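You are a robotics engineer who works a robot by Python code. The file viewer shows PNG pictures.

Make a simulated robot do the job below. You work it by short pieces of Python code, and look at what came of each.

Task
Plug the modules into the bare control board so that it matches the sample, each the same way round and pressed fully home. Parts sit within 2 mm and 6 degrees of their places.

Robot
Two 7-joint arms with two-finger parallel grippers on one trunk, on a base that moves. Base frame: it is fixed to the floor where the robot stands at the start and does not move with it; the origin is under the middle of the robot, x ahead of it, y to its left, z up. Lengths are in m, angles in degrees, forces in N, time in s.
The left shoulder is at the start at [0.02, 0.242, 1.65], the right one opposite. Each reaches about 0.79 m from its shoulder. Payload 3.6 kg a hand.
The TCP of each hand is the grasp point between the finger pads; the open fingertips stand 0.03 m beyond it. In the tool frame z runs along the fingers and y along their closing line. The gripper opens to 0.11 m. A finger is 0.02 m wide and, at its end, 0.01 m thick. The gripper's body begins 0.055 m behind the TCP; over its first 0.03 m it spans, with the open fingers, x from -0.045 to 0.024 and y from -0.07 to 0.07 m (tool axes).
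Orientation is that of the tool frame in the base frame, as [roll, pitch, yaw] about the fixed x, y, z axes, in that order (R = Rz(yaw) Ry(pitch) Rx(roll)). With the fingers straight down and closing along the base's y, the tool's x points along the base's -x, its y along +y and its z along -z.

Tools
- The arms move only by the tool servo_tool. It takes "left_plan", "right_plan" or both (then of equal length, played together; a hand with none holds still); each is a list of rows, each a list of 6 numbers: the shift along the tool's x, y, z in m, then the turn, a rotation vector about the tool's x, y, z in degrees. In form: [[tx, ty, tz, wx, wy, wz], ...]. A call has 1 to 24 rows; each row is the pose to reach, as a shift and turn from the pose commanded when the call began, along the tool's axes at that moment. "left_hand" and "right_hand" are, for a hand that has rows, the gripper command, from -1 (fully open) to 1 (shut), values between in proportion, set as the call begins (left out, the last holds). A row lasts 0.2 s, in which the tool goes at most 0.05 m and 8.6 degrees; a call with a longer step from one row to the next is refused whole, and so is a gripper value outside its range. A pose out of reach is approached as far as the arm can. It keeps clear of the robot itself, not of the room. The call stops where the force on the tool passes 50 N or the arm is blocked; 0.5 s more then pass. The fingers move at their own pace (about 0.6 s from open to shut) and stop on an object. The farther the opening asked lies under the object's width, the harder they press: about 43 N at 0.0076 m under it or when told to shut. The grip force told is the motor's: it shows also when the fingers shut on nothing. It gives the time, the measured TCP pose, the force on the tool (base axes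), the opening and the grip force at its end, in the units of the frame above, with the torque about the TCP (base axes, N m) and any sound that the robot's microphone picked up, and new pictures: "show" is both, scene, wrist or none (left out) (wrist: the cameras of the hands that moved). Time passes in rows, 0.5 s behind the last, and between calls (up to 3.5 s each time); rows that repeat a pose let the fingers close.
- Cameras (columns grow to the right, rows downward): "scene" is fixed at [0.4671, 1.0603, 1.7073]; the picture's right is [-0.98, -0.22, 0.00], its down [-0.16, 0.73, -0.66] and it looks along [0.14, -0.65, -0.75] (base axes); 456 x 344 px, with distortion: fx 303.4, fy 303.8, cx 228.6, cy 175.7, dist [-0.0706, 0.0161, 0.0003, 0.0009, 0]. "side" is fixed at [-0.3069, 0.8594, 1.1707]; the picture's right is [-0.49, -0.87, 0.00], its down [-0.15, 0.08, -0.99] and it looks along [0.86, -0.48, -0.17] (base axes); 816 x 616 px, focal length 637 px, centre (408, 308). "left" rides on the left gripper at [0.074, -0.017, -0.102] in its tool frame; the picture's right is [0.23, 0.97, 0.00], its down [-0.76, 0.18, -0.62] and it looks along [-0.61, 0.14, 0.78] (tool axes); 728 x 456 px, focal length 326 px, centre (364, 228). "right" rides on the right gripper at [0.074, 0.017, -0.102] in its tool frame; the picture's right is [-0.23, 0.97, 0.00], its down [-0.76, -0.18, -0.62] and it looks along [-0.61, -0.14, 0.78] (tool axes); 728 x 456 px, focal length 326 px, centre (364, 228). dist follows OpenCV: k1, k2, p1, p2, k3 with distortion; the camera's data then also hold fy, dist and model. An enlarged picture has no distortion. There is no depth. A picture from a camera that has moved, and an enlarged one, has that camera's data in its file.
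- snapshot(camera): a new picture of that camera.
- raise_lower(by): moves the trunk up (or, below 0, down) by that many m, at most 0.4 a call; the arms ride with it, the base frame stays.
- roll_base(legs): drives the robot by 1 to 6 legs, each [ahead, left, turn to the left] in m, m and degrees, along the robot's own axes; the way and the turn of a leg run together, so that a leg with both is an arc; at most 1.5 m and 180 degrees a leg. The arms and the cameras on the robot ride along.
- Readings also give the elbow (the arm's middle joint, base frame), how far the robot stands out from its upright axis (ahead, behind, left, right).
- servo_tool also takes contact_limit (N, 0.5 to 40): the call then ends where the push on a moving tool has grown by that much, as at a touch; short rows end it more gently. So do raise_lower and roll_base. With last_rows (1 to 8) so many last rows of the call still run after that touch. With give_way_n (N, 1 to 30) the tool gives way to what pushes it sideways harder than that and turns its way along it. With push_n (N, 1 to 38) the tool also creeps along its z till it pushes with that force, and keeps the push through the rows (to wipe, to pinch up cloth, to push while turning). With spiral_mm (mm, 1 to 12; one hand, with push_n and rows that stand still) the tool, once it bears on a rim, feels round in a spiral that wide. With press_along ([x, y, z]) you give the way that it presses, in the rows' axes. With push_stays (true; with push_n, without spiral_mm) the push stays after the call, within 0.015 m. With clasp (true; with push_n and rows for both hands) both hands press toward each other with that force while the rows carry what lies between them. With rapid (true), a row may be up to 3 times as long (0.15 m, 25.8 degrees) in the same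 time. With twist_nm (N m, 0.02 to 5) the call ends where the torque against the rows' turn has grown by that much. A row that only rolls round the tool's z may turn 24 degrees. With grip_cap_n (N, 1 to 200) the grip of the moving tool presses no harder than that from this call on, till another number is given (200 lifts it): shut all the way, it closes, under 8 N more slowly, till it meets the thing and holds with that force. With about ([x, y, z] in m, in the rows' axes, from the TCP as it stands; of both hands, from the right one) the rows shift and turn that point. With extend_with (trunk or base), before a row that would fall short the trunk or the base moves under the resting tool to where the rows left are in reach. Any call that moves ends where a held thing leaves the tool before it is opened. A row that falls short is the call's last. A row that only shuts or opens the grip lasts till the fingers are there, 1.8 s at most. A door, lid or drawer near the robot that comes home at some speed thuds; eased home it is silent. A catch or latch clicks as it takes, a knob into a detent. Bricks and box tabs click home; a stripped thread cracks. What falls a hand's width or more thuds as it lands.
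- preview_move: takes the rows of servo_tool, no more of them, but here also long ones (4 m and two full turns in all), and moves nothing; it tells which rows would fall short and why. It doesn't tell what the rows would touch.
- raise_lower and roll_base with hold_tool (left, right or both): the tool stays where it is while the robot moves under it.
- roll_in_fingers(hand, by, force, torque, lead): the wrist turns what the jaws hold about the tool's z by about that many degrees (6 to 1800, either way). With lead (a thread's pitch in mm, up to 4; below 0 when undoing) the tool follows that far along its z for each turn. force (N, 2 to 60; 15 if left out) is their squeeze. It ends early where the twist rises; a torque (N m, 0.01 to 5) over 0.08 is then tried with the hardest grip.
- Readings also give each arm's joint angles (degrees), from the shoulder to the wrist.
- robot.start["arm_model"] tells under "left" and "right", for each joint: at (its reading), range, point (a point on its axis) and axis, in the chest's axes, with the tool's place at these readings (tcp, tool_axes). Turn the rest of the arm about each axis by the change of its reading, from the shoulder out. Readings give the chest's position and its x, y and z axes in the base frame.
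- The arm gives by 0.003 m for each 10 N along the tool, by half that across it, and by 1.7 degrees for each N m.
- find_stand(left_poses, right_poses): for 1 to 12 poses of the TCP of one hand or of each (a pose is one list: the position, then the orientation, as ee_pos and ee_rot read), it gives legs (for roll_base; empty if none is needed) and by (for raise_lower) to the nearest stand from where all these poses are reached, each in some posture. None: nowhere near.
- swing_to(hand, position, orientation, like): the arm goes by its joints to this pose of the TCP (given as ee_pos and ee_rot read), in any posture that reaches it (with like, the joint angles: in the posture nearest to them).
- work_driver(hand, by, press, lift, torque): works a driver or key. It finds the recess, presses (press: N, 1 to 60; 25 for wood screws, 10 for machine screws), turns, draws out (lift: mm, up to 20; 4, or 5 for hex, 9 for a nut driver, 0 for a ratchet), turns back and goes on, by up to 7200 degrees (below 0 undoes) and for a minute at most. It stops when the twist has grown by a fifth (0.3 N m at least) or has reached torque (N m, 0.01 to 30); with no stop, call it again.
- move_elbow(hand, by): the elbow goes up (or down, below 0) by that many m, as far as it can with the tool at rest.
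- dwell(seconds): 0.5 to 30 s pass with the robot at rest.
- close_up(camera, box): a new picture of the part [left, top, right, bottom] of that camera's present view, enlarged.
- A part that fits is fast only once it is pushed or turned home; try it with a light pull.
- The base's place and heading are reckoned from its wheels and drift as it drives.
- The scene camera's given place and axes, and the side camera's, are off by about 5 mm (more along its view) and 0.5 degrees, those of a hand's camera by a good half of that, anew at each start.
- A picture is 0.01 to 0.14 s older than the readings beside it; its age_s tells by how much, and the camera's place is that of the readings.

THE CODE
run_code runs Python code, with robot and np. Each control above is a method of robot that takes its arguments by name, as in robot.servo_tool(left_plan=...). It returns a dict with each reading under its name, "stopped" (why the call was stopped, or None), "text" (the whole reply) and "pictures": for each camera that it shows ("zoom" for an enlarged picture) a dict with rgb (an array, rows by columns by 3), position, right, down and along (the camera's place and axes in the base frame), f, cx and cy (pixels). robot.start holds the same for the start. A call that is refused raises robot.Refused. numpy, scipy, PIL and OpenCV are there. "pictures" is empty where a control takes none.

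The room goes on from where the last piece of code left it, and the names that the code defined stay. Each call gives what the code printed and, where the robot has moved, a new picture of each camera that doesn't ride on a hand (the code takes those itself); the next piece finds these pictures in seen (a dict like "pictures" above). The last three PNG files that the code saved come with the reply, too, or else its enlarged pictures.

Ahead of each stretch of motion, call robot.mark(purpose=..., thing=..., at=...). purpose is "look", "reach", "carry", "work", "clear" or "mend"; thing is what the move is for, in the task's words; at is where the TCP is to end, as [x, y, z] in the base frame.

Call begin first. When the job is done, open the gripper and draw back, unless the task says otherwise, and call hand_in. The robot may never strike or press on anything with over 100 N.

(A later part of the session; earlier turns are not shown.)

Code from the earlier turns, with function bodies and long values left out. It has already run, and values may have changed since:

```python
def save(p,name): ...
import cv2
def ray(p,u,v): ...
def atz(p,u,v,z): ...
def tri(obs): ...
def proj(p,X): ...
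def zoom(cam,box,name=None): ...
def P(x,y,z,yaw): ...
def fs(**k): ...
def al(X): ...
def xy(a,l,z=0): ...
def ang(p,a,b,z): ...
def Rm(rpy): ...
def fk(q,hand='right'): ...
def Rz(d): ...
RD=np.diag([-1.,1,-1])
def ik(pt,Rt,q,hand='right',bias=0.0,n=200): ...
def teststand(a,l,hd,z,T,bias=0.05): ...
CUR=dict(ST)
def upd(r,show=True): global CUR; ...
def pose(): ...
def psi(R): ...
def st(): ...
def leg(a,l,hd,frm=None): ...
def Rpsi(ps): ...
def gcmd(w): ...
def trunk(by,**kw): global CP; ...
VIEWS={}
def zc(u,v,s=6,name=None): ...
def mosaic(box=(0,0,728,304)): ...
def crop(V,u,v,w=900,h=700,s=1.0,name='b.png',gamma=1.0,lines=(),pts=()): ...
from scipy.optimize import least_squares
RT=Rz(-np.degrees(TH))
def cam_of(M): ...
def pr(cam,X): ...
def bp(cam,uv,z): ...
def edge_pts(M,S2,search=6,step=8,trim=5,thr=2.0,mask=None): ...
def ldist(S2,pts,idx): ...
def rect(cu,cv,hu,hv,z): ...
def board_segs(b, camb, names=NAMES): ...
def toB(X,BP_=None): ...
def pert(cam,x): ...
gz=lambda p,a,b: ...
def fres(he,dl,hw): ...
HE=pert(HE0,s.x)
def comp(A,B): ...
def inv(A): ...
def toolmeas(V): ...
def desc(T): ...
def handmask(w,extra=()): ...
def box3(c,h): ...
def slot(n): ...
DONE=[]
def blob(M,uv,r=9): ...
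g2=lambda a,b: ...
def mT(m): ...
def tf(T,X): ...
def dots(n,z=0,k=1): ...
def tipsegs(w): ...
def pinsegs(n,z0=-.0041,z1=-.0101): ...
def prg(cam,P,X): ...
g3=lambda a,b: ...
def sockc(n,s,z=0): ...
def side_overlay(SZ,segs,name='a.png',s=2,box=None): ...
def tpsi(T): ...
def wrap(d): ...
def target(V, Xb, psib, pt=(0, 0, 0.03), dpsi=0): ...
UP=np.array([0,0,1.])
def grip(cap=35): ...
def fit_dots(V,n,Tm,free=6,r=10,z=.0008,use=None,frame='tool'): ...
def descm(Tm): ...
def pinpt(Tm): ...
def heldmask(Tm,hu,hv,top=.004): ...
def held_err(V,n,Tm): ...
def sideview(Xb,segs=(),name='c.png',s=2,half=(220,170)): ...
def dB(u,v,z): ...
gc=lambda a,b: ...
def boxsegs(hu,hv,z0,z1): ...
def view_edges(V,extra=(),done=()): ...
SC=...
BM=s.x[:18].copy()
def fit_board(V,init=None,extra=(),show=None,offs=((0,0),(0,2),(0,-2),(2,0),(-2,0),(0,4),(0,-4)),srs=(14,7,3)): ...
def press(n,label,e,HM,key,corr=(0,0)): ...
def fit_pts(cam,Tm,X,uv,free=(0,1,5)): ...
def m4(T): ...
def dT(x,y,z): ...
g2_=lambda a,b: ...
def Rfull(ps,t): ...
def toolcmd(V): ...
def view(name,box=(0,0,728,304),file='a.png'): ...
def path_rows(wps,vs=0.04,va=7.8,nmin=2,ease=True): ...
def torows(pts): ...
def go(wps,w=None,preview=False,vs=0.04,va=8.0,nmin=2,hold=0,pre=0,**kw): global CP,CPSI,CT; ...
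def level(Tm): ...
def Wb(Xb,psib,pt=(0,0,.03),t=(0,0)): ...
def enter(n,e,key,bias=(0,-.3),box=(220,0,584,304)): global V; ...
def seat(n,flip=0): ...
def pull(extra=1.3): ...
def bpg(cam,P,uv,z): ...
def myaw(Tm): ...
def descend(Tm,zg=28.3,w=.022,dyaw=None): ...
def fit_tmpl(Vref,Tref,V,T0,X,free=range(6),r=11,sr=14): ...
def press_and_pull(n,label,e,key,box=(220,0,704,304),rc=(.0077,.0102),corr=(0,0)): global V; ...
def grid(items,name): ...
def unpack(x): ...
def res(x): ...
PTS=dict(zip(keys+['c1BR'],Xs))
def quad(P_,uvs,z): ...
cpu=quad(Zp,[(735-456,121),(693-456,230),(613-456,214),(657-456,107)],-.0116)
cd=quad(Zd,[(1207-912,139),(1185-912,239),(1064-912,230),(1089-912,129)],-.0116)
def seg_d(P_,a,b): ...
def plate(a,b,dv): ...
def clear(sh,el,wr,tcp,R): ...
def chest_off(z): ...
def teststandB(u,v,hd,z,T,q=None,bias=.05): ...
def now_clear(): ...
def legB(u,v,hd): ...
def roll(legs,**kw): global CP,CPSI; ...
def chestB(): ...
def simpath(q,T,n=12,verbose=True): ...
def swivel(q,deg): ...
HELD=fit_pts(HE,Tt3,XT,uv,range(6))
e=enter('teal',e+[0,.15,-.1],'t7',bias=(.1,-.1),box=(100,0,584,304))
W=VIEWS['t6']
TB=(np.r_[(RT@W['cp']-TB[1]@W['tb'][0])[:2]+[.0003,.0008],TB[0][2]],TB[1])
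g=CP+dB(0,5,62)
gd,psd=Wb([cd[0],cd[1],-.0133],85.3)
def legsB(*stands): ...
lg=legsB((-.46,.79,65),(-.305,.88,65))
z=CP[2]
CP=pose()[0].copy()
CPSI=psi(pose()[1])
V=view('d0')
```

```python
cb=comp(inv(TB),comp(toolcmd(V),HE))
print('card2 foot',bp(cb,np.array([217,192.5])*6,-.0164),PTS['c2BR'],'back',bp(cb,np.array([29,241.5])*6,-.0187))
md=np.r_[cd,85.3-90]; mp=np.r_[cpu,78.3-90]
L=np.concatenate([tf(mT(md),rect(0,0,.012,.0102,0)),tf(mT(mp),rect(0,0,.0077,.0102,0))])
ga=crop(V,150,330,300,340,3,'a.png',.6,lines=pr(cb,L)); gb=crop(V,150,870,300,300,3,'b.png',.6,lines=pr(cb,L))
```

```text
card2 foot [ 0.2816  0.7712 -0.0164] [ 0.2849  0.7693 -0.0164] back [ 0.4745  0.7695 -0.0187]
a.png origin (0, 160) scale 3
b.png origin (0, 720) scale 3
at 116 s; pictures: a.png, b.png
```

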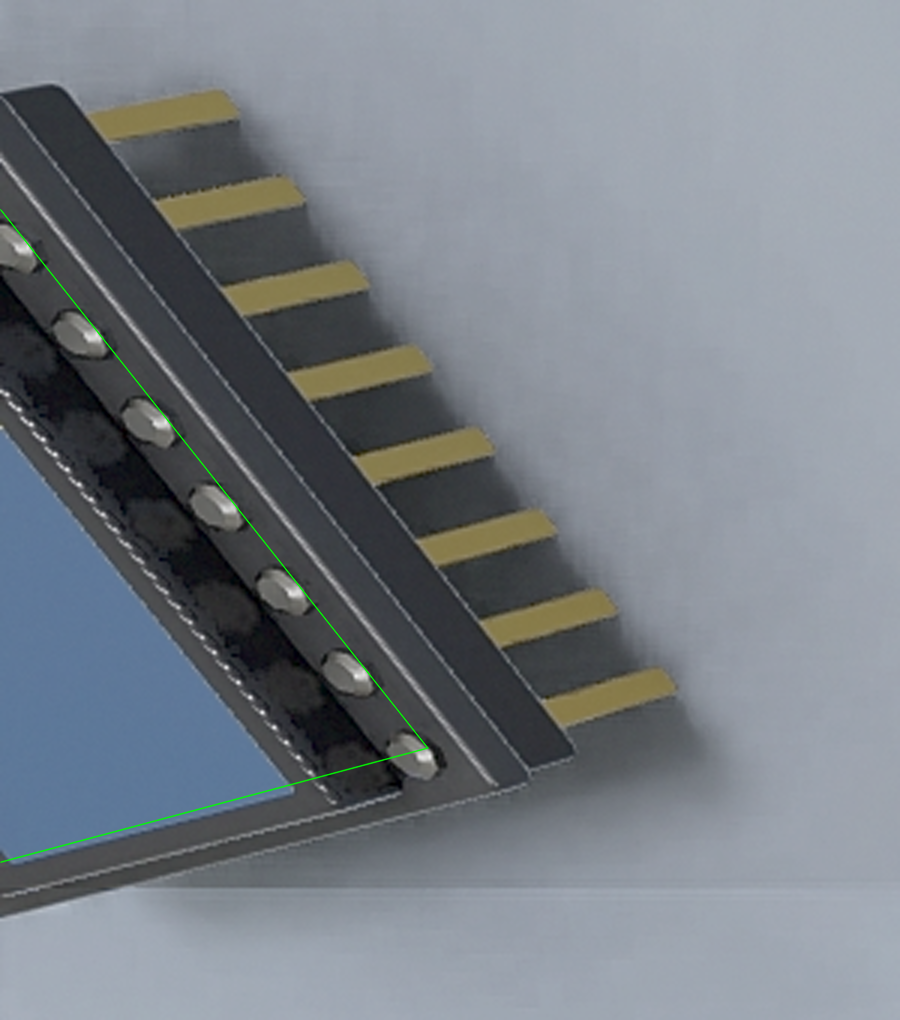

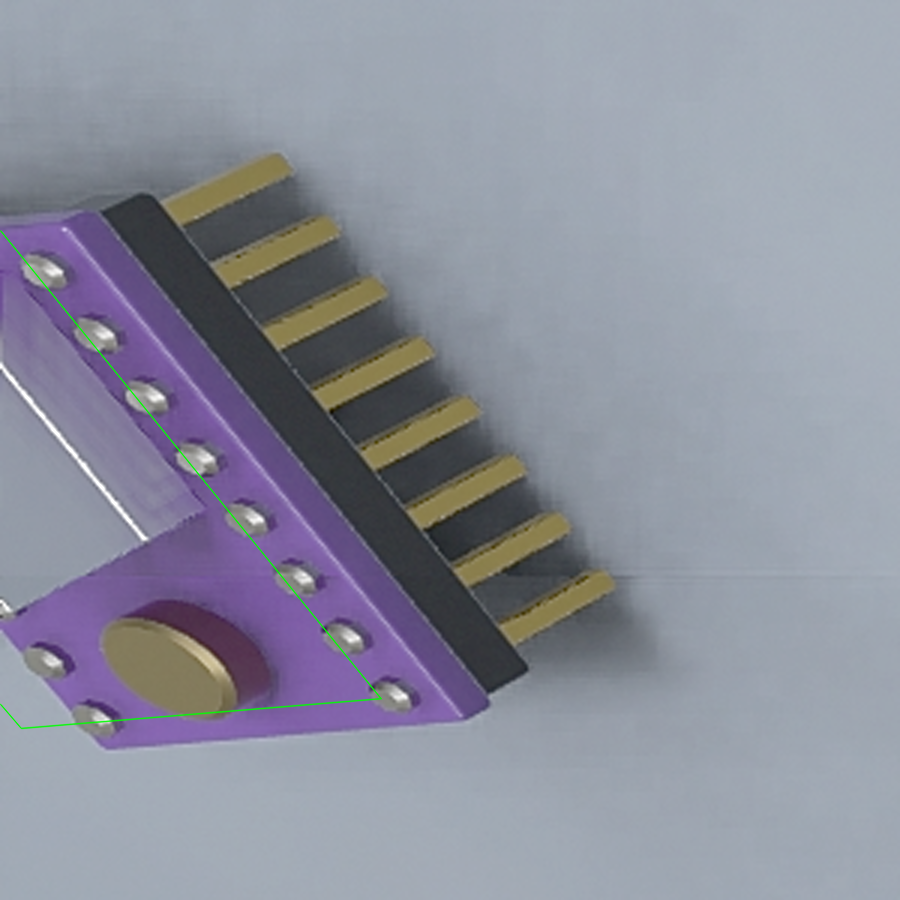

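```python
Dd=dots('disp',.0003); Dp=dots('purple',.0003)
Td=fit_pts(cb,mT(md),Dd[[2,4,7]],np.array([ga(81,334),ga(216,507),ga(413,755)])); print(m4(Td))
Tp=fit_pts(cb,mT(mp),Dp[[0,3,7,14,15]],np.array([gb(44,271),gb(198,459),gb(393,695),gb(45,661),gb(95,719)])); print(m4(Tp))
md1=m4(Td); mp1=m4(Tp)
g,ps=Wb([md1[0],md1[1],-.0133+.022],md1[3]+90)
wp=[(Wb([.275,.715,.055],85)[0],ps),(g+.02*UP,ps),(g,ps)]
txt=robot.preview_move(right_plan=torows(path_rows(wp,.03)))['text']; print(txt)
q0=np.array(CUR['right_joint angles'])
for d in(0,-15,20):
    print(d); simpath(swivel(q0,d),[('a',(.275,.715,.085,85)),('b',(md1[0],md1[1],.06,85)),('c',(md1[0],md1[1],.017,85))])
```

```text
rms px 0.16 [ 0.3509  0.6484 -0.0116 -5.0099]
rms px 0.41 [  0.4011   0.6937  -0.0116 -11.6745]
every row is in reach
0
  a [ -31.   23.   56.  100.   80. -118.  -24.] 0.0 elbow [-0.0002  0.6254  0.2683] {'fore': 0.089, 'upper': 0.15, 'body': 0.029, 'cam': 0.035, 'fing': 0.049, 'wall': 0.877}
  b [ -25.   34.   60.   71.   74. -106.  -46.] 0.0 elbow [0.0638 0.6393 0.2864] {'fore': 0.035, 'upper': 0.111, 'body': 0.028, 'cam': 0.027, 'fing': 0.053, 'wall': 0.891}
  c [-22.  34.  57.  62.  68. -96. -53.] 0.0 elbow [0.0707 0.6542 0.2798] {'fore': 0.035, 'upper': 0.109, 'body': 0.074, 'cam': 0.081, 'fing': 0.107, 'wall': 0.905}
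-15
  a [ -40.   29.   51.  100.   83. -107.  -21.] 0.0 elbow [0.0144 0.5924 0.3036] {'fore': 0.08, 'upper': 0.149, 'body': 0.029, 'cam': 0.035, 'fing': 0.049, 'wall': 0.837}
  b [-32.  38.  54.  71.  80. -98. -44.] 0.0 elbow [0.0692 0.6173 0.3091] {'fore': 0.029, 'upper': 0.109, 'body': 0.028, 'cam': 0.027, 'fing': 0.053, 'wall': 0.859}
  c [-27.  38.  50.  62.  75. -90. -51.] 0.0 elbow [0.0759 0.6363 0.2968] {'fore': 0.027, 'upper': 0.105, 'body': 0.074, 'cam': 0.081, 'fing': 0.107, 'wall': 0.884}
20
  a [ -18.   16.   65.  100.   74. -131.  -28.] 0.0 elbow [-0.0092  0.6821  0.2312] {'fore': 0.105, 'upper': 0.162, 'body': 0.029, 'cam': 0.035, 'fing': 0.049, 'wall': 0.946}
  b [ -17.   31.   67.   71.   66. -112.  -50.] 0.0 elbow [0.0625 0.6698 0.265 ] {'fore': 0.049, 'upper': 0.117, 'body': 0.028, 'cam': 0.027, 'fing': 0.053, 'wall': 0.935}
  c [ -15.   31.   64.   62.   60. -101.  -57.] 0.0 elbow [0.0685 0.6774 0.2641] {'fore': 0.049, 'upper': 0.117, 'body': 0.074, 'cam': 0.081, 'fing': 0.107, 'wall': 0.935}
at 116 s; pictures: scene, side
```

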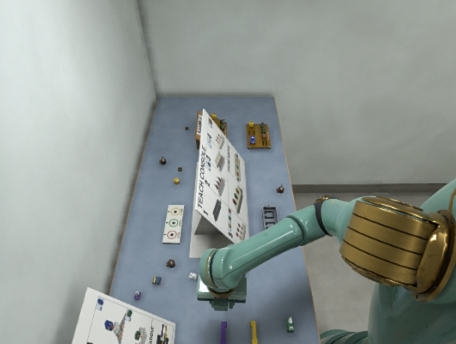

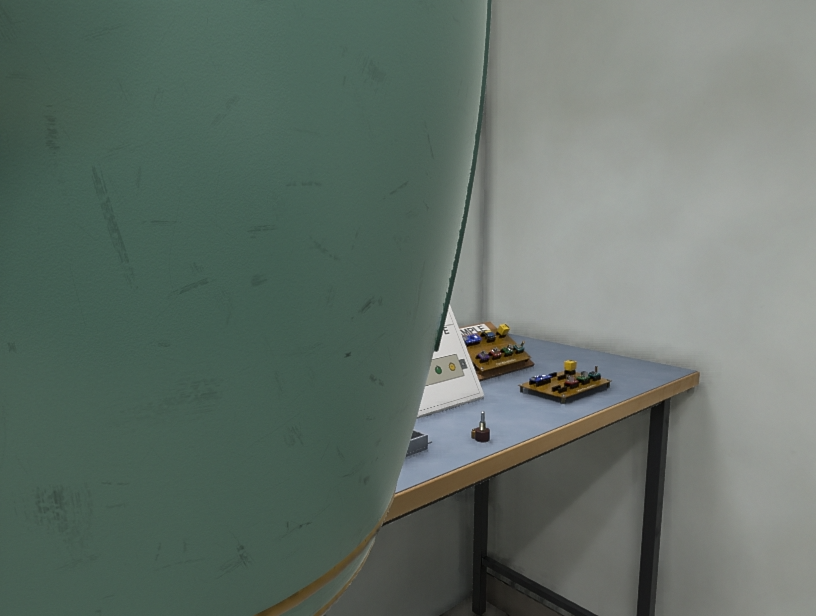

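```python
wp[0]=(Wb([.268,.712,.055],85)[0],ps)
go(wp,vs=.03,w=.042); now_clear()
V=view('d1',box=(120,60,604,288))
Tm=comp(inv(comp(inv(TB),toolcmd(V))),Td); print(descm(Tm))
c=pr(HE,Tm[0]); gg=crop(V,c[0],c[1],520,440,2.3,'b.png',.6,pts=pr(HE,tf(Tm,Dd[[0,7,8,15]])))
```

```text
t 118.6 stop None | al [0.9158 0.5505 0.8805] psi 83.50 rot [180.0, 0.2, -83.6] F [-0.6, 0.5, -0.8] w 0.0414 gf 0.0
   q [-24.3, 34.7, 58.0, 66.4, 71.9, -100.2, -49.6] elbow [0.6305 0.5537 1.1274] base [0.0774, 0.8312, 76.7] chest [0.2705 0.8124 1.35  ] L [0.2805 1.2495 0.8705]
   EXTRA ["right joints allow a turn about the tool's z of: [300.0, -120.0]"]
   cmd [0.9141 0.5492 0.8804] 83.56 [0. 0.] meas-cmd mm [1.7 1.4 0.1]
board frame: base [-0.3082  0.8758] 65.2 shoulder [-0.071   0.8125  0.5074] elbow [0.0672 0.6459 0.2857] tcp [0.3525 0.6498 0.0388] {'fore': np.float64(0.036), 'upper': np.float64(0.11), 'body': np.float64(0.074), 'cam': np.float64(0.091), 'fing': np.float64(0.106), 'wall': np.float64(0.911)}
in tool [-0.  -0.  50.3] yaw -0.00 tilt [0. 0.]
b.png origin (1914, 728) scale 2.3
at 119 s; pictures: scene, side, a.png, b.png
```

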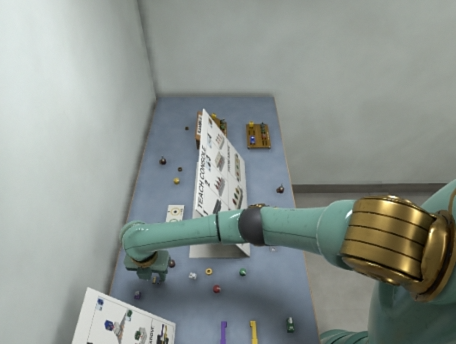

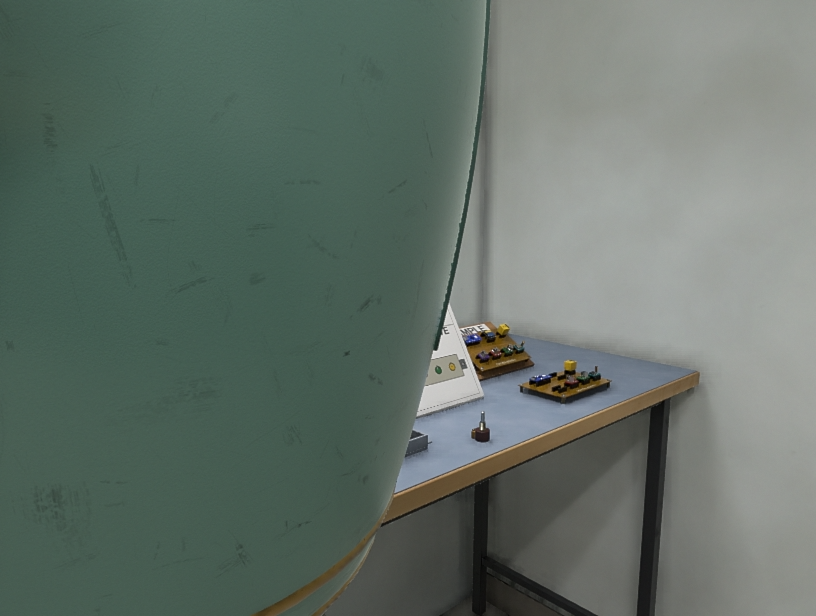

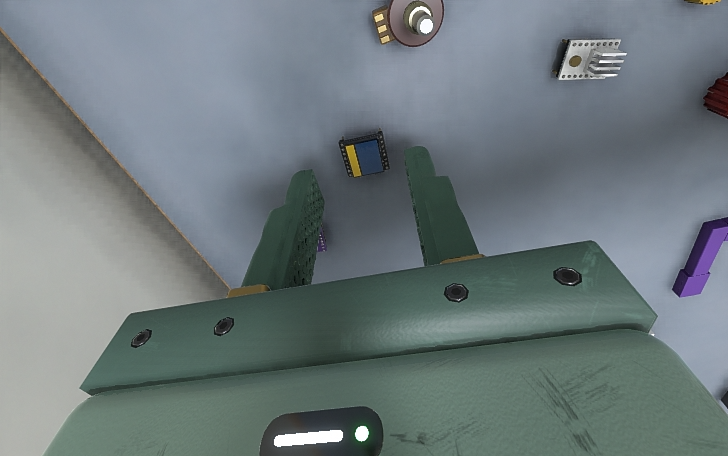

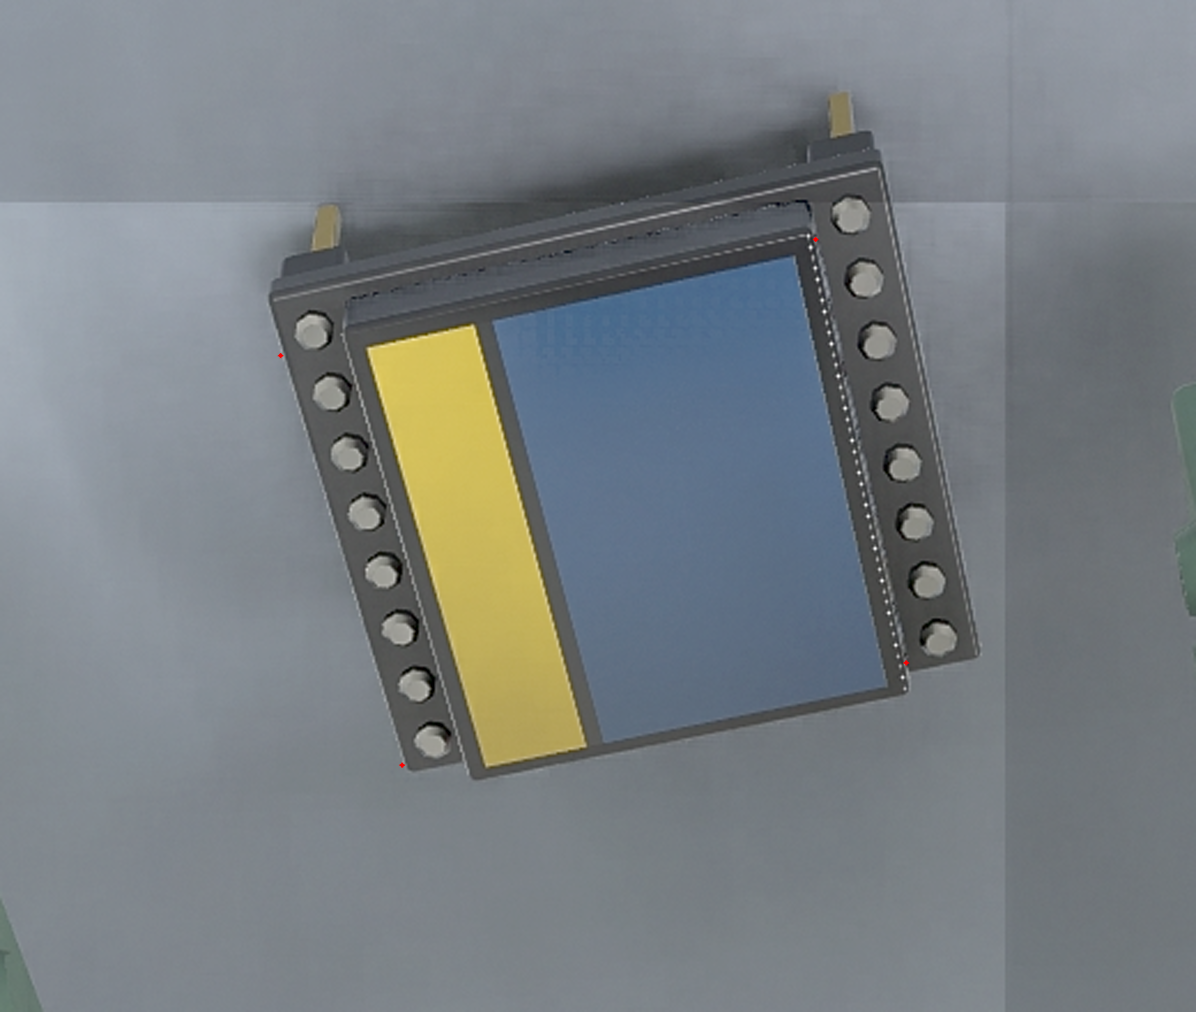

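```python
uv=np.array([gg(*p) for p in [(851,214),(864,278),(877,340.5),(890,402),(903,462.5),(915,521.5),(927.5,579.5),(939,636.5),(313,329.5),(331.5,391),(349,452),(366.5,511.5),(383.5,570),(400,627.5),(416.5,684),(433,739)]])
Td1=fit_pts(HE,Tm,Dd,uv,(0,1,2,5)); print(descm(Td1))
cm=comp(inv(Td1),HE); scr=np.array([gg(366,348),gg(794,256),gg(887,687),gg(486,768)])
for h in(.002,.003,.004): print(h,np.round(bp(cm,scr,h)[:,:2].ravel()*1e3,2))
assert abs(Td1[0][2]-.0503)<.002
tipsd=bp(cm,np.array([gg(840,92),gg(330,205)]),-.0101); print(tipsd)
descend(Td1,zg=28.2,w=.033); now_clear()
V=view('d2',box=(300,130,421,282),file=None)
XD=np.vstack([bp(cm,scr,.003),tipsd,Dd])
Td2=fit_tmpl(VIEWS['d1'],Td1,V,(np.array([0,0,.0282]),RD@Rz(-90)),XD,free=(0,1,2,5),sr=13)
gg=crop(V,2170,1100,560,460,2.2,'b.png',.6,pts=pr(HE,tf(Td2,XD)))
```

```text
rms px 0.32 in tool [ 0.55  1.43 50.69] yaw -0.08 tilt [0. 0.]
0.002 [ 8.19 -8.45 -7.91 -8.44 -7.91  9.61  8.14  9.63]
0.003 [ 8.03 -8.88 -7.97 -8.87 -7.97  9.06  7.97  9.08]
0.004 [ 7.86 -9.31 -8.04 -9.3  -8.03  8.52  7.81  8.54]
[[-0.0102 -0.0093 -0.0101]
 [ 0.01   -0.0093 -0.0101]]
t 119.7 stop None | al [0.9146 0.5501 0.8583] psi 83.50 rot [180.0, 0.2, -83.6] F [0.0, -0.3, 0.9] w 0.0337 gf 0.1
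   q [-22.4, 34.7, 56.0, 61.7, 69.2, -95.1, -53.3] elbow [0.6326 0.5602 1.1232] base [0.0775, 0.8312, 76.7] chest [0.2706 0.8125 1.35  ] L [0.2806 1.2495 0.8705]
   EXTRA ["right joints allow a turn about the tool's z of: [300.0, -120.0]"]
   cmd [0.9127 0.5488 0.8579] 83.48 [0. 0.] meas-cmd mm [1.9 1.3 0.4]
board frame: base [-0.3081  0.8757] 65.2 shoulder [-0.0709  0.8126  0.5074] elbow [0.0692 0.6524 0.2815] tcp [0.3513 0.6494 0.0166] {'fore': np.float64(0.037), 'upper': np.float64(0.11), 'body': np.float64(0.073), 'cam': np.float64(0.101), 'fing': np.float64(0.106), 'wall': np.float64(0.917)}
22 of 22 rms px 0.35 in tool [ 0.35 -0.2  28.03] yaw -0.06 tilt [0. 0.]
b.png origin (1890, 870) scale 2.2
at 120 s; pictures: scene, side, b.png
```

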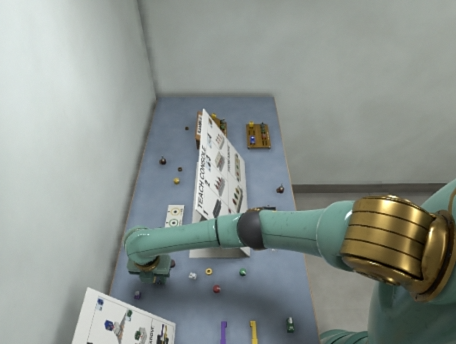

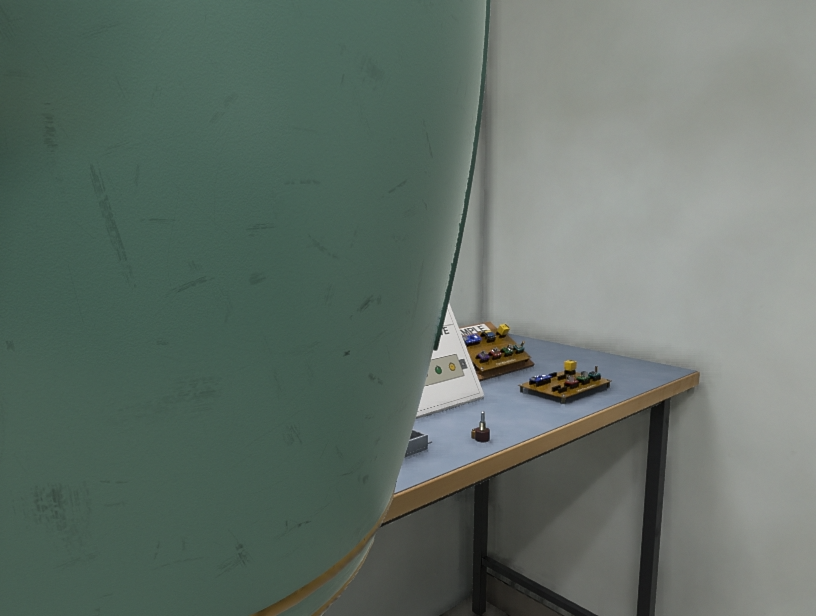

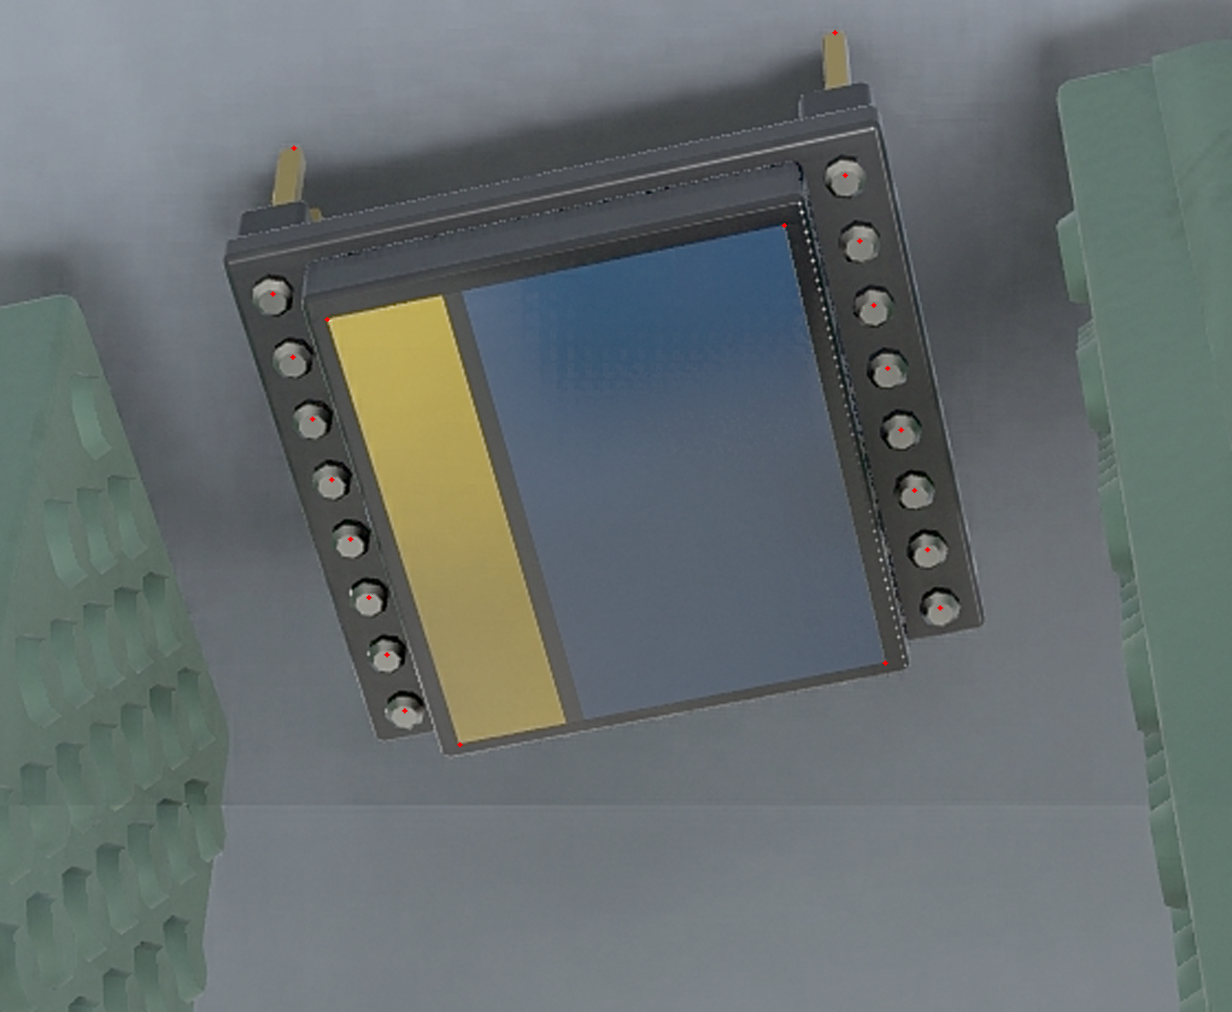

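```python
grip(35)
V=view('d3',box=(300,130,421,282),file=None)
XDh=XD[[0,1,2,3,4,5,6,7,8,9,14,15,16,17,18,19,20,21]]
HELD=fit_tmpl(VIEWS['d2'],Td2,V,Td2,XDh,sr=12)
gg=crop(V,2170,1100,560,460,1.8,'b.png',.6,pts=pr(HE,tf(HELD,XD)))
simpath(np.array(CUR['right_joint angles']),[('b',(md1[0],md1[1],.06,85)),('a',(.268,.712,.085,85)),('c',(.175,.74,.092,88))])
```

```text
t 120.7 stop None | al [0.9149 0.5492 0.857 ] psi 83.50 rot [180.0, 0.1, -83.6] F [0.5, 0.9, 0.1] w 0.0222 gf 34.2
   q [-22.5, 34.7, 56.0, 61.5, 69.2, -95.0, -53.4] elbow [0.6326 0.5602 1.1232] base [0.0775, 0.8312, 76.7] chest [0.2706 0.8125 1.35  ] L [0.2805 1.2495 0.8705]
   EXTRA ['right_mean force: [0.07, 0.08, 0.01]', "right joints allow a turn about the tool's z of: [300.0, -120.0]"]
   cmd [0.9127 0.5488 0.8579] 83.48 [0. 0.] meas-cmd mm [ 2.2  0.4 -0.9]
7 of 18 rms px 0.09 in tool [ 3.51  0.63 23.98] yaw -0.41 tilt [2.32 0.14]
b.png origin (1890, 870) scale 1.8
  b [ -27.   34.   60.   72.   75. -105.  -45.] 0.0 elbow [0.0641 0.6349 0.2876] {'fore': 0.033, 'upper': 0.107, 'body': 0.076, 'cam': 0.079, 'fing': 0.107, 'wall': 0.9}
  a [ -33.   22.   56.  102.   80. -117.  -23.] 0.0 elbow [-0.0056  0.6175  0.2711] {'fore': 0.037, 'upper': 0.113, 'body': 0.034, 'cam': 0.023, 'fing': 0.054, 'wall': 0.882}
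  c [ -40.   10.   51.  122.   78. -119.  -17.] 0.0 elbow [-0.0816  0.6063  0.2717] {'fore': 0.091, 'upper': 0.158, 'body': 0.041, 'cam': 0.033, 'fing': 0.054, 'wall': 0.871}
at 121 s; pictures: scene, side, b.png
```

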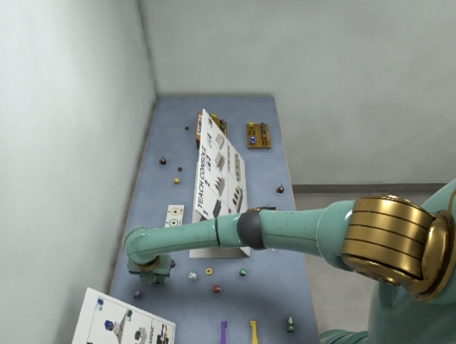

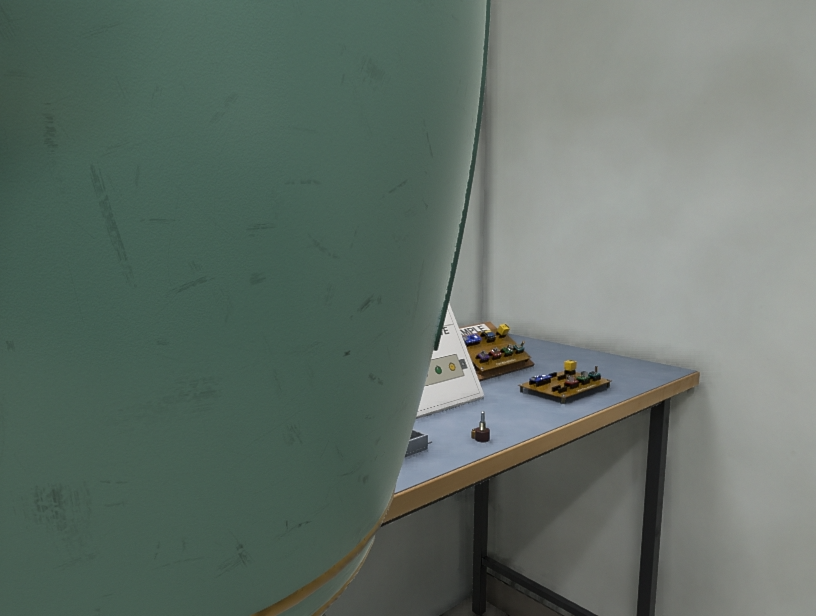

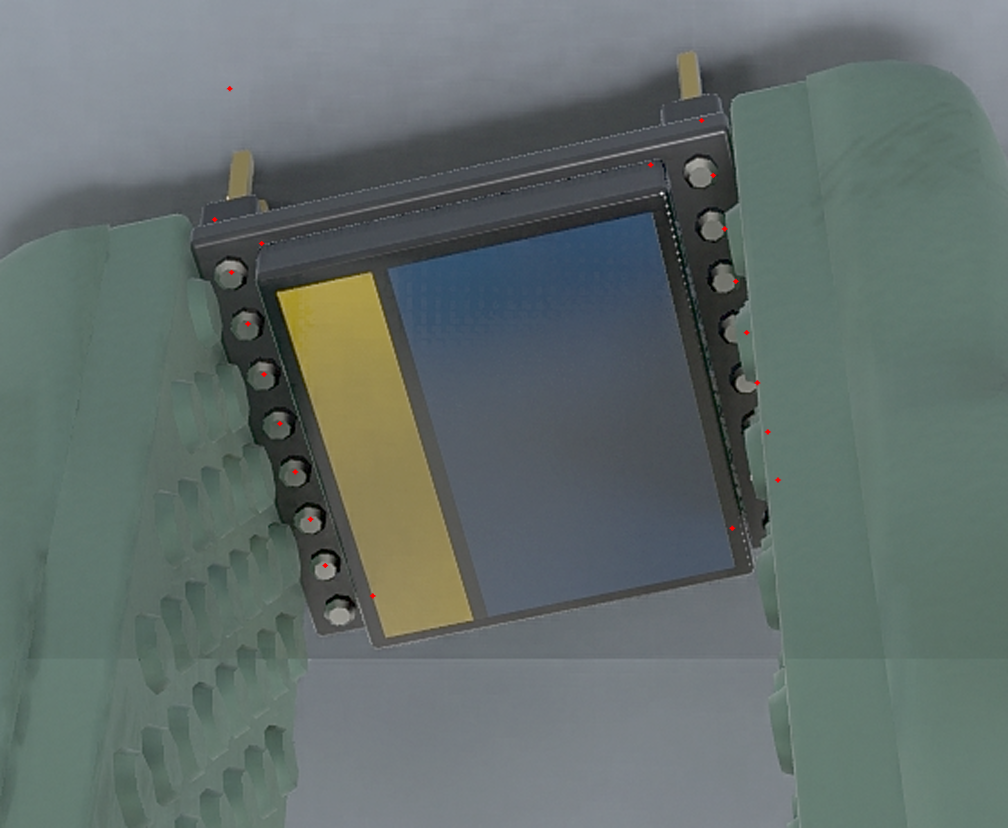

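```python
uv=np.array([gg(*p) for p in [(276,292),(653,212),(734,569),(385,637),(687,52),(242,151),(700,172),(711.5,226),(723,278.5),(231,273),(247,324),(325,565),(340,610.5)]])
HELD=fit_pts(HE,Td2,XD[[0,1,2,3,4,5,6,7,8,14,15,20,21]],uv,range(6)); print(descm(HELD))
H2=fit_tmpl(VIEWS['d2'],Td2,V,HELD,XDh,sr=6)
gg=crop(V,2170,1100,560,460,1.5,'b.png',.6,pts=pr(HE,tf(H2,XD)))
```

```text
rms px 0.48 in tool [-0.57 -0.02 27.03] yaw -0.03 tilt [0.41 1.  ]
18 of 18 rms px 0.15 in tool [-0.54 -0.01 27.04] yaw 0.12 tilt [0.2  0.95]
b.png origin (1890, 870) scale 1.5
at 121 s; pictures: b.png
```

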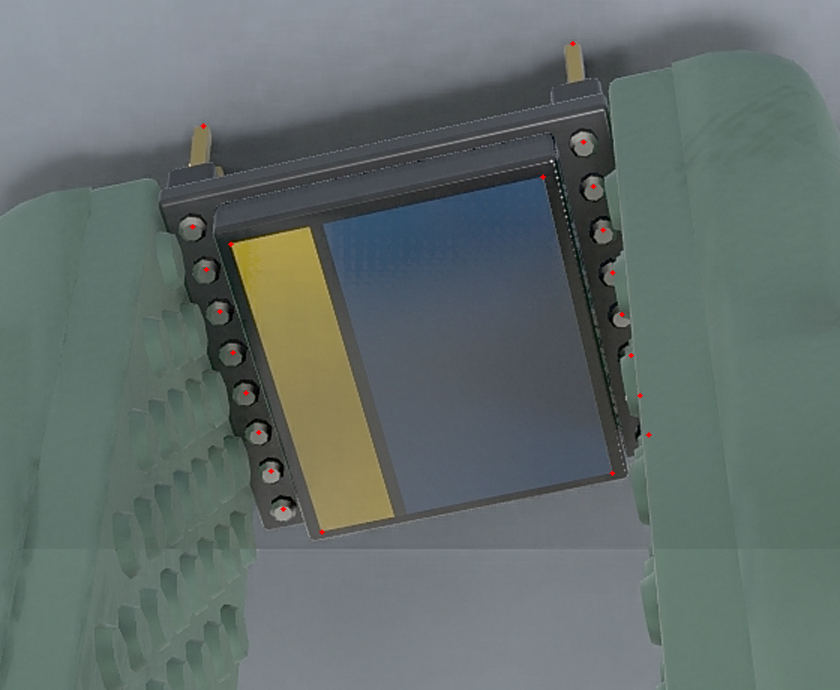

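```python
HELD=H2; t=level(HELD)
g,ps=Wb(slot('disp')+[0,0,-.006],90,pinpt(HELD),t)
robot.mark(purpose='carry',thing='display module',at=g.tolist())
wp=[(CP+.045*UP,CPSI),(Wb([.28,.718,.057],85)[0],CPSI),(Wb([.165,.745,.062],85)[0],CPSI+4,t)]
go(wp,preview=True,vs=.03)
go(wp,vs=.03); now_clear()
lg=legsB((-.465,.79,65),(-.483,.10,65)); print(lg)
roll(lg)
z=CP[2]; CP=pose()[0].copy(); CP[2]=z; CPSI=psi(pose()[1])
V=view('d4',box=(100,0,584,304),file=None); HM=(.0116,.0102,.003)
fit_board(V,extra=heldmask(HELD,*HM),show='a.png',offs=[(a,b) for a in(-6,-3,0,3,6) for b in(-6,-3,0,3,6)])
H2=fit_tmpl(VIEWS['d3'],HELD,V,HELD,XDh,sr=6)
```

```text
10 every row is in reach
t 123.2 stop None | al [0.7315 0.6503 0.9338] psi 87.30 rot [179.3, -0.1, -79.8] F [-0.8, -1.1, -0.6] w 0.0222 gf 34.2
   q [-39.6, 8.6, 51.2, 123.5, 78.5, -121.4, -16.1] elbow [0.4737 0.5235 1.1097] base [0.0775, 0.8312, 76.7] chest [0.2705 0.8126 1.3496] L [0.2805 1.2495 0.8705]
   EXTRA ["right joints allow a turn about the tool's z of: [170.0, -160.0]"]
   cmd [0.7308 0.6504 0.9337] 87.48 [-0.95 -0.2 ] meas-cmd mm [ 0.8 -0.1  0.1]
board frame: base [-0.3081  0.8757] 65.2 shoulder [-0.0709  0.8127  0.507 ] elbow [-0.0888  0.6117  0.268 ] tcp [0.1658 0.7449 0.0921] {'fore': np.float64(0.141), 'upper': np.float64(0.222), 'body': np.float64(0.124), 'cam': np.float64(0.059), 'fing': np.float64(0.111), 'wall': np.float64(0.877)}
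[[-0.14381015810270661, 0.10627735609393692, -0.23499999999999946], [-0.632959501766621, -0.2752930604344228, 0.0]]
t 129.3 stop None | al [ 0.5323 -0.1291  0.9346] psi 86.90 rot [179.3, -0.1, -80.2] F [0.2, 0.1, -0.2] w 0.0222 gf 34.3
   q [-39.5, 8.7, 51.2, 123.4, 78.5, -121.4, -16.0] elbow [ 0.2745 -0.2564  1.1091] base [0.0582, 0.0394, 76.5] chest [0.0705 0.0365 1.3501] L [0.0831 0.4731 0.8702]
   cmd [ 0.5347 -0.1188  0.9337] 87.28 meas-cmd mm [ -2.4 -10.3   0.9] []
board frame: base [-0.4844  0.1036] 65.0 shoulder [-0.2519  0.0306  0.5076] elbow [-0.2684 -0.1729  0.2674] tcp [-0.0139 -0.0392  0.0929] {'fore': np.float64(0.244), 'upper': np.float64(0.474), 'body': np.float64(0.173), 'cam': np.float64(0.267), 'fing': np.float64(0.197), 'wall': np.float64(0.092)}
board fit n 217 med 0.57 inl 0.53 tool in board [-10.93 -38.7   93.79] psi 88.95 lean(top toward a,l) [-0.88 -0.09] | cmd in board [-13.87 -39.19  92.  ]
a.png origin (979, 0) scale 0.45
16 of 18 rms px 0.22 in tool [-0.54  0.   27.  ] yaw 0.13 tilt [0.2  0.93]
at 129 s; pictures: scene, side, a.png
```

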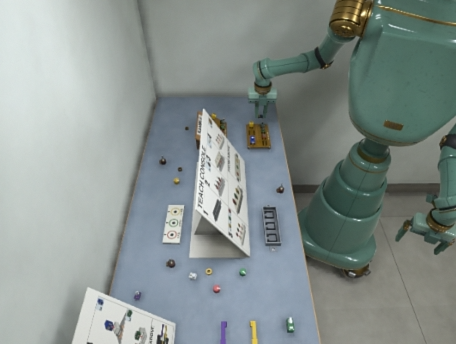

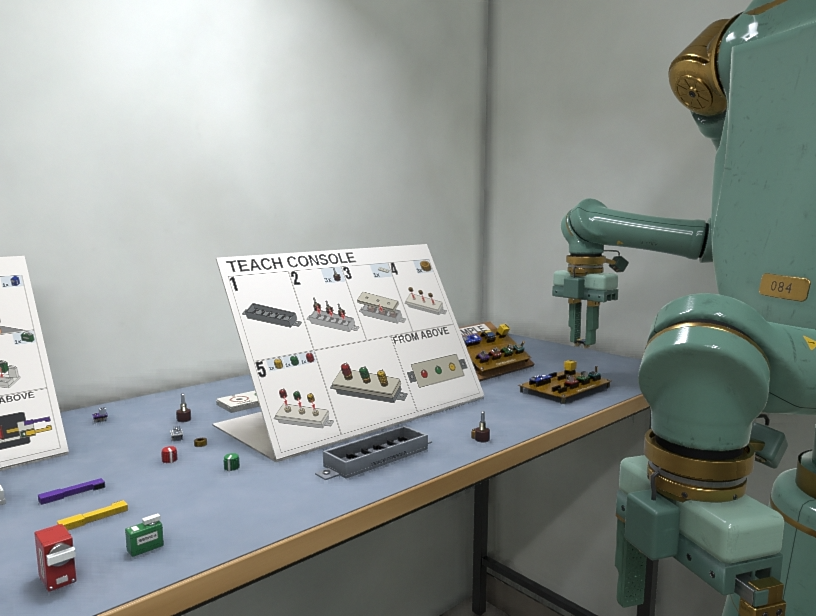

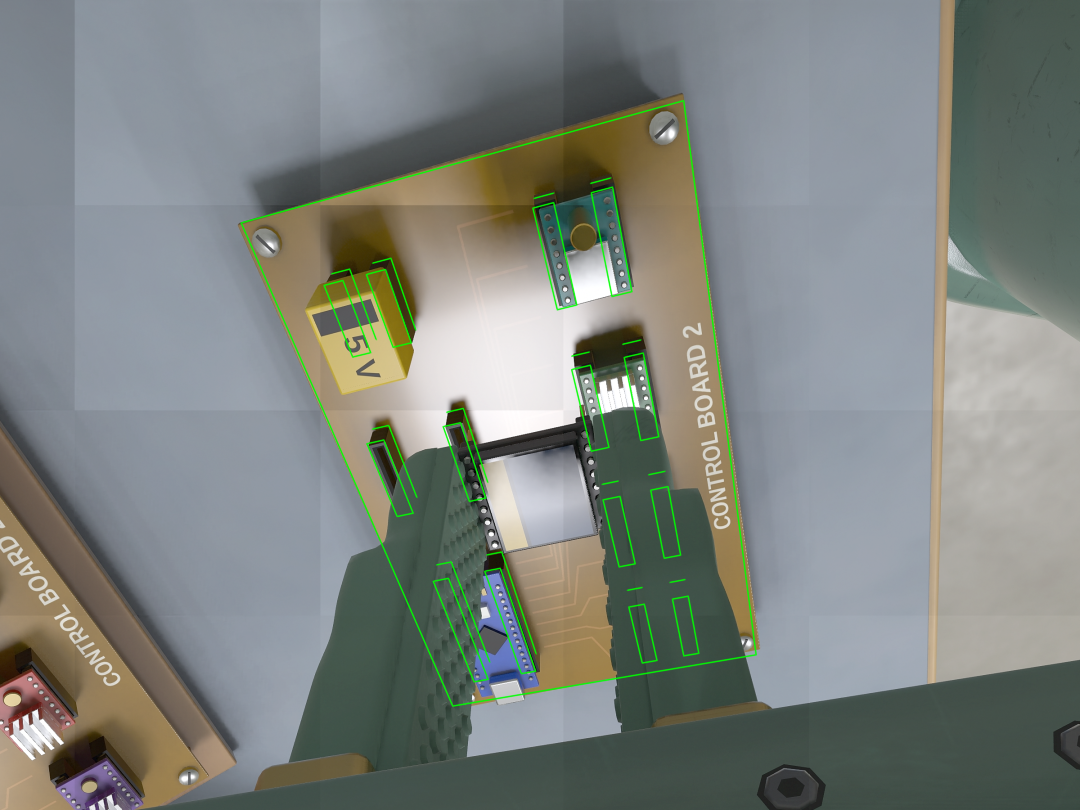

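```python
MODBOX=dict(blue=[([0,0,.0033],[.0091,.0219,.0008]),([0,.019,.006],[.004,.0045,.002])],yellow=[([0,0,.0103],[.0078,.0097,.0078])],
 green=[([0,0,.002],[.0077,.0102,.002]),([0,-.004,.0086],[.0045,.005,.0045])],red=[([0,0,.002],[.0077,.0102,.002]),([0,.004,.0086],[.0045,.005,.0045])],
 purple=[([0,0,.002],[.0077,.0102,.002]),([0,.004,.0086],[.0045,.005,.0045])],teal=[([0,0,.002],[.0077,.0102,.002]),([0,-.0066,.0106],[.0025,.0025,.0065]),([0,.004,.0056],[.0046,.0056,.0015])],disp=[([0,0,.002],[.0116,.0102,.002]),([0,0,.0056],[.009,.0097,.0015])])
def fit_board(V,init=None,extra=(),show=None,offs=((0,0),(0,2),(0,-2),(2,0),(-2,0),(0,4),(0,-4)),srs=(12,6,3)):
    c0=init if init is not None else comp(inv(TB),comp(toolcmd(V),HE))
    m0=handmask(V['cur']['right_gripper_width'],extra); S=board_segs(BM,c0[0]); best=None
    vis=np.array([c0[0][0]<-.07,c0[0][1]>.1,c0[0][0]>.07,c0[0][1]<-.1]); S=np.concatenate([S,rect(0,0,BM[0],BM[1],-.0096)[vis]])
    for o in offs:
        cb=(c0[0]+np.r_[o,0]*1e-3,c0[1])
        for sr in srs:
            mask=m0.copy()
            for n in DONE:
                for c,h in MODBOX[n]: cv2.fillConvexPoly(mask,cv2.convexHull(pr(cb,box3(slot(n)+c,np.array(h)+[.0006,.0006,0])).astype(np.int32)),1)
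            pts,idx=edge_pts(V['m'],pr(cb,S),sr,mask=mask,step=5)
            s=least_squares(lambda x:np.r_[ldist(pr(pert(cb,x),S),pts,idx)*np.where(idx<4,.4,1),np.tile(x[3:]/.004,20)*((sr>7)*sr/8+.08)],np.zeros(6),loss='cauchy',f_scale=sr/8,x_scale=1e-3); cb=pert(cb,s.x)
        r=np.abs(s.fun[:len(pts)]); sc=np.exp(-(r/.5)**2).sum()
        if best is None or sc>best[0]: best=(sc,cb,r)
    sc,cb,r=best; V['cb']=cb; V['tb']=comp(cb,inv(HE)); V['inl']=(r<.6).mean()
    print('board fit n',len(r),'med %.2f inl %.2f'%(np.median(r),V['inl']),'tool in board',desc(V['tb']),'| cmd in board',np.round(comp(inv(TB),toolcmd(V))[0]*1e3,2))
    if show:
        c=pr(cb,np.zeros(3)); crop(V,c[0],900,2400,1800,.45,show,.7,lines=pr(cb,S))
    return cb
fit_board(V,init=V['cb'],extra=heldmask(HELD,*HM),offs=[(a,b) for a in(-1,0,1) for b in(-2,0,1,2,3)])
assert V['inl']>.8
Rb=Rz(V['cpsi']-tpsi(V['tb'])); TB=(np.r_[(RT@V['cp']-Rb@V['tb'][0])[:2],TB[0][2]],Rb); print(m4(TB))
g,ps=Wb(slot('disp')+[0,0,.0035],90,pinpt(HELD),t)
go([(g+.035*UP,ps),(g,ps)],vs=.025)
V=view('d5',box=(220,0,584,304),file=None)
fit_board(V,extra=heldmask(HELD,*HM),show='a.png'); e=held_err(V,'disp',HELD)*1e3
crop(V,2170,1050,560,520,1.6,'b.png',.6,pts=pr(HE,tf(HELD,XD)))
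SZ=sideview(slot('disp')+[0,0,.005],np.concatenate([tf(comp(V['tb'],HELD),pinsegs('disp')[[0,7,15]]),board_segs(BM,SC[0],['disp'])[4:]]),s=4,half=(130,110))
```

```text
board fit n 207 med 0.48 inl 0.59 tool in board [-12.16 -37.29  92.68] psi 88.84 lean(top toward a,l) [-1.66  0.12] | cmd in board [-13.87 -39.19  92.  ]
Traceback (most recent call last):
  File "code79", line 25, in <module>
    assert V['inl']>.8
           ^^^^^^^^^^^
AssertionError
at 129 s; pictures: none, as the robot has not moved
```

```python
S=board_segs(BM,V['cb'][0])
ga=crop(V,2020,560,1100,800,1.3,'a.png',.7,lines=pr(V['cb'],S)); gb=crop(V,2200,1230,1100,760,1.3,'b.png',.7,lines=pr(V['cb'],S))
```

```text
a.png origin (1470, 160) scale 1.3
b.png origin (1650, 850) scale 1.3
at 129 s; pictures: a.png, b.png
```

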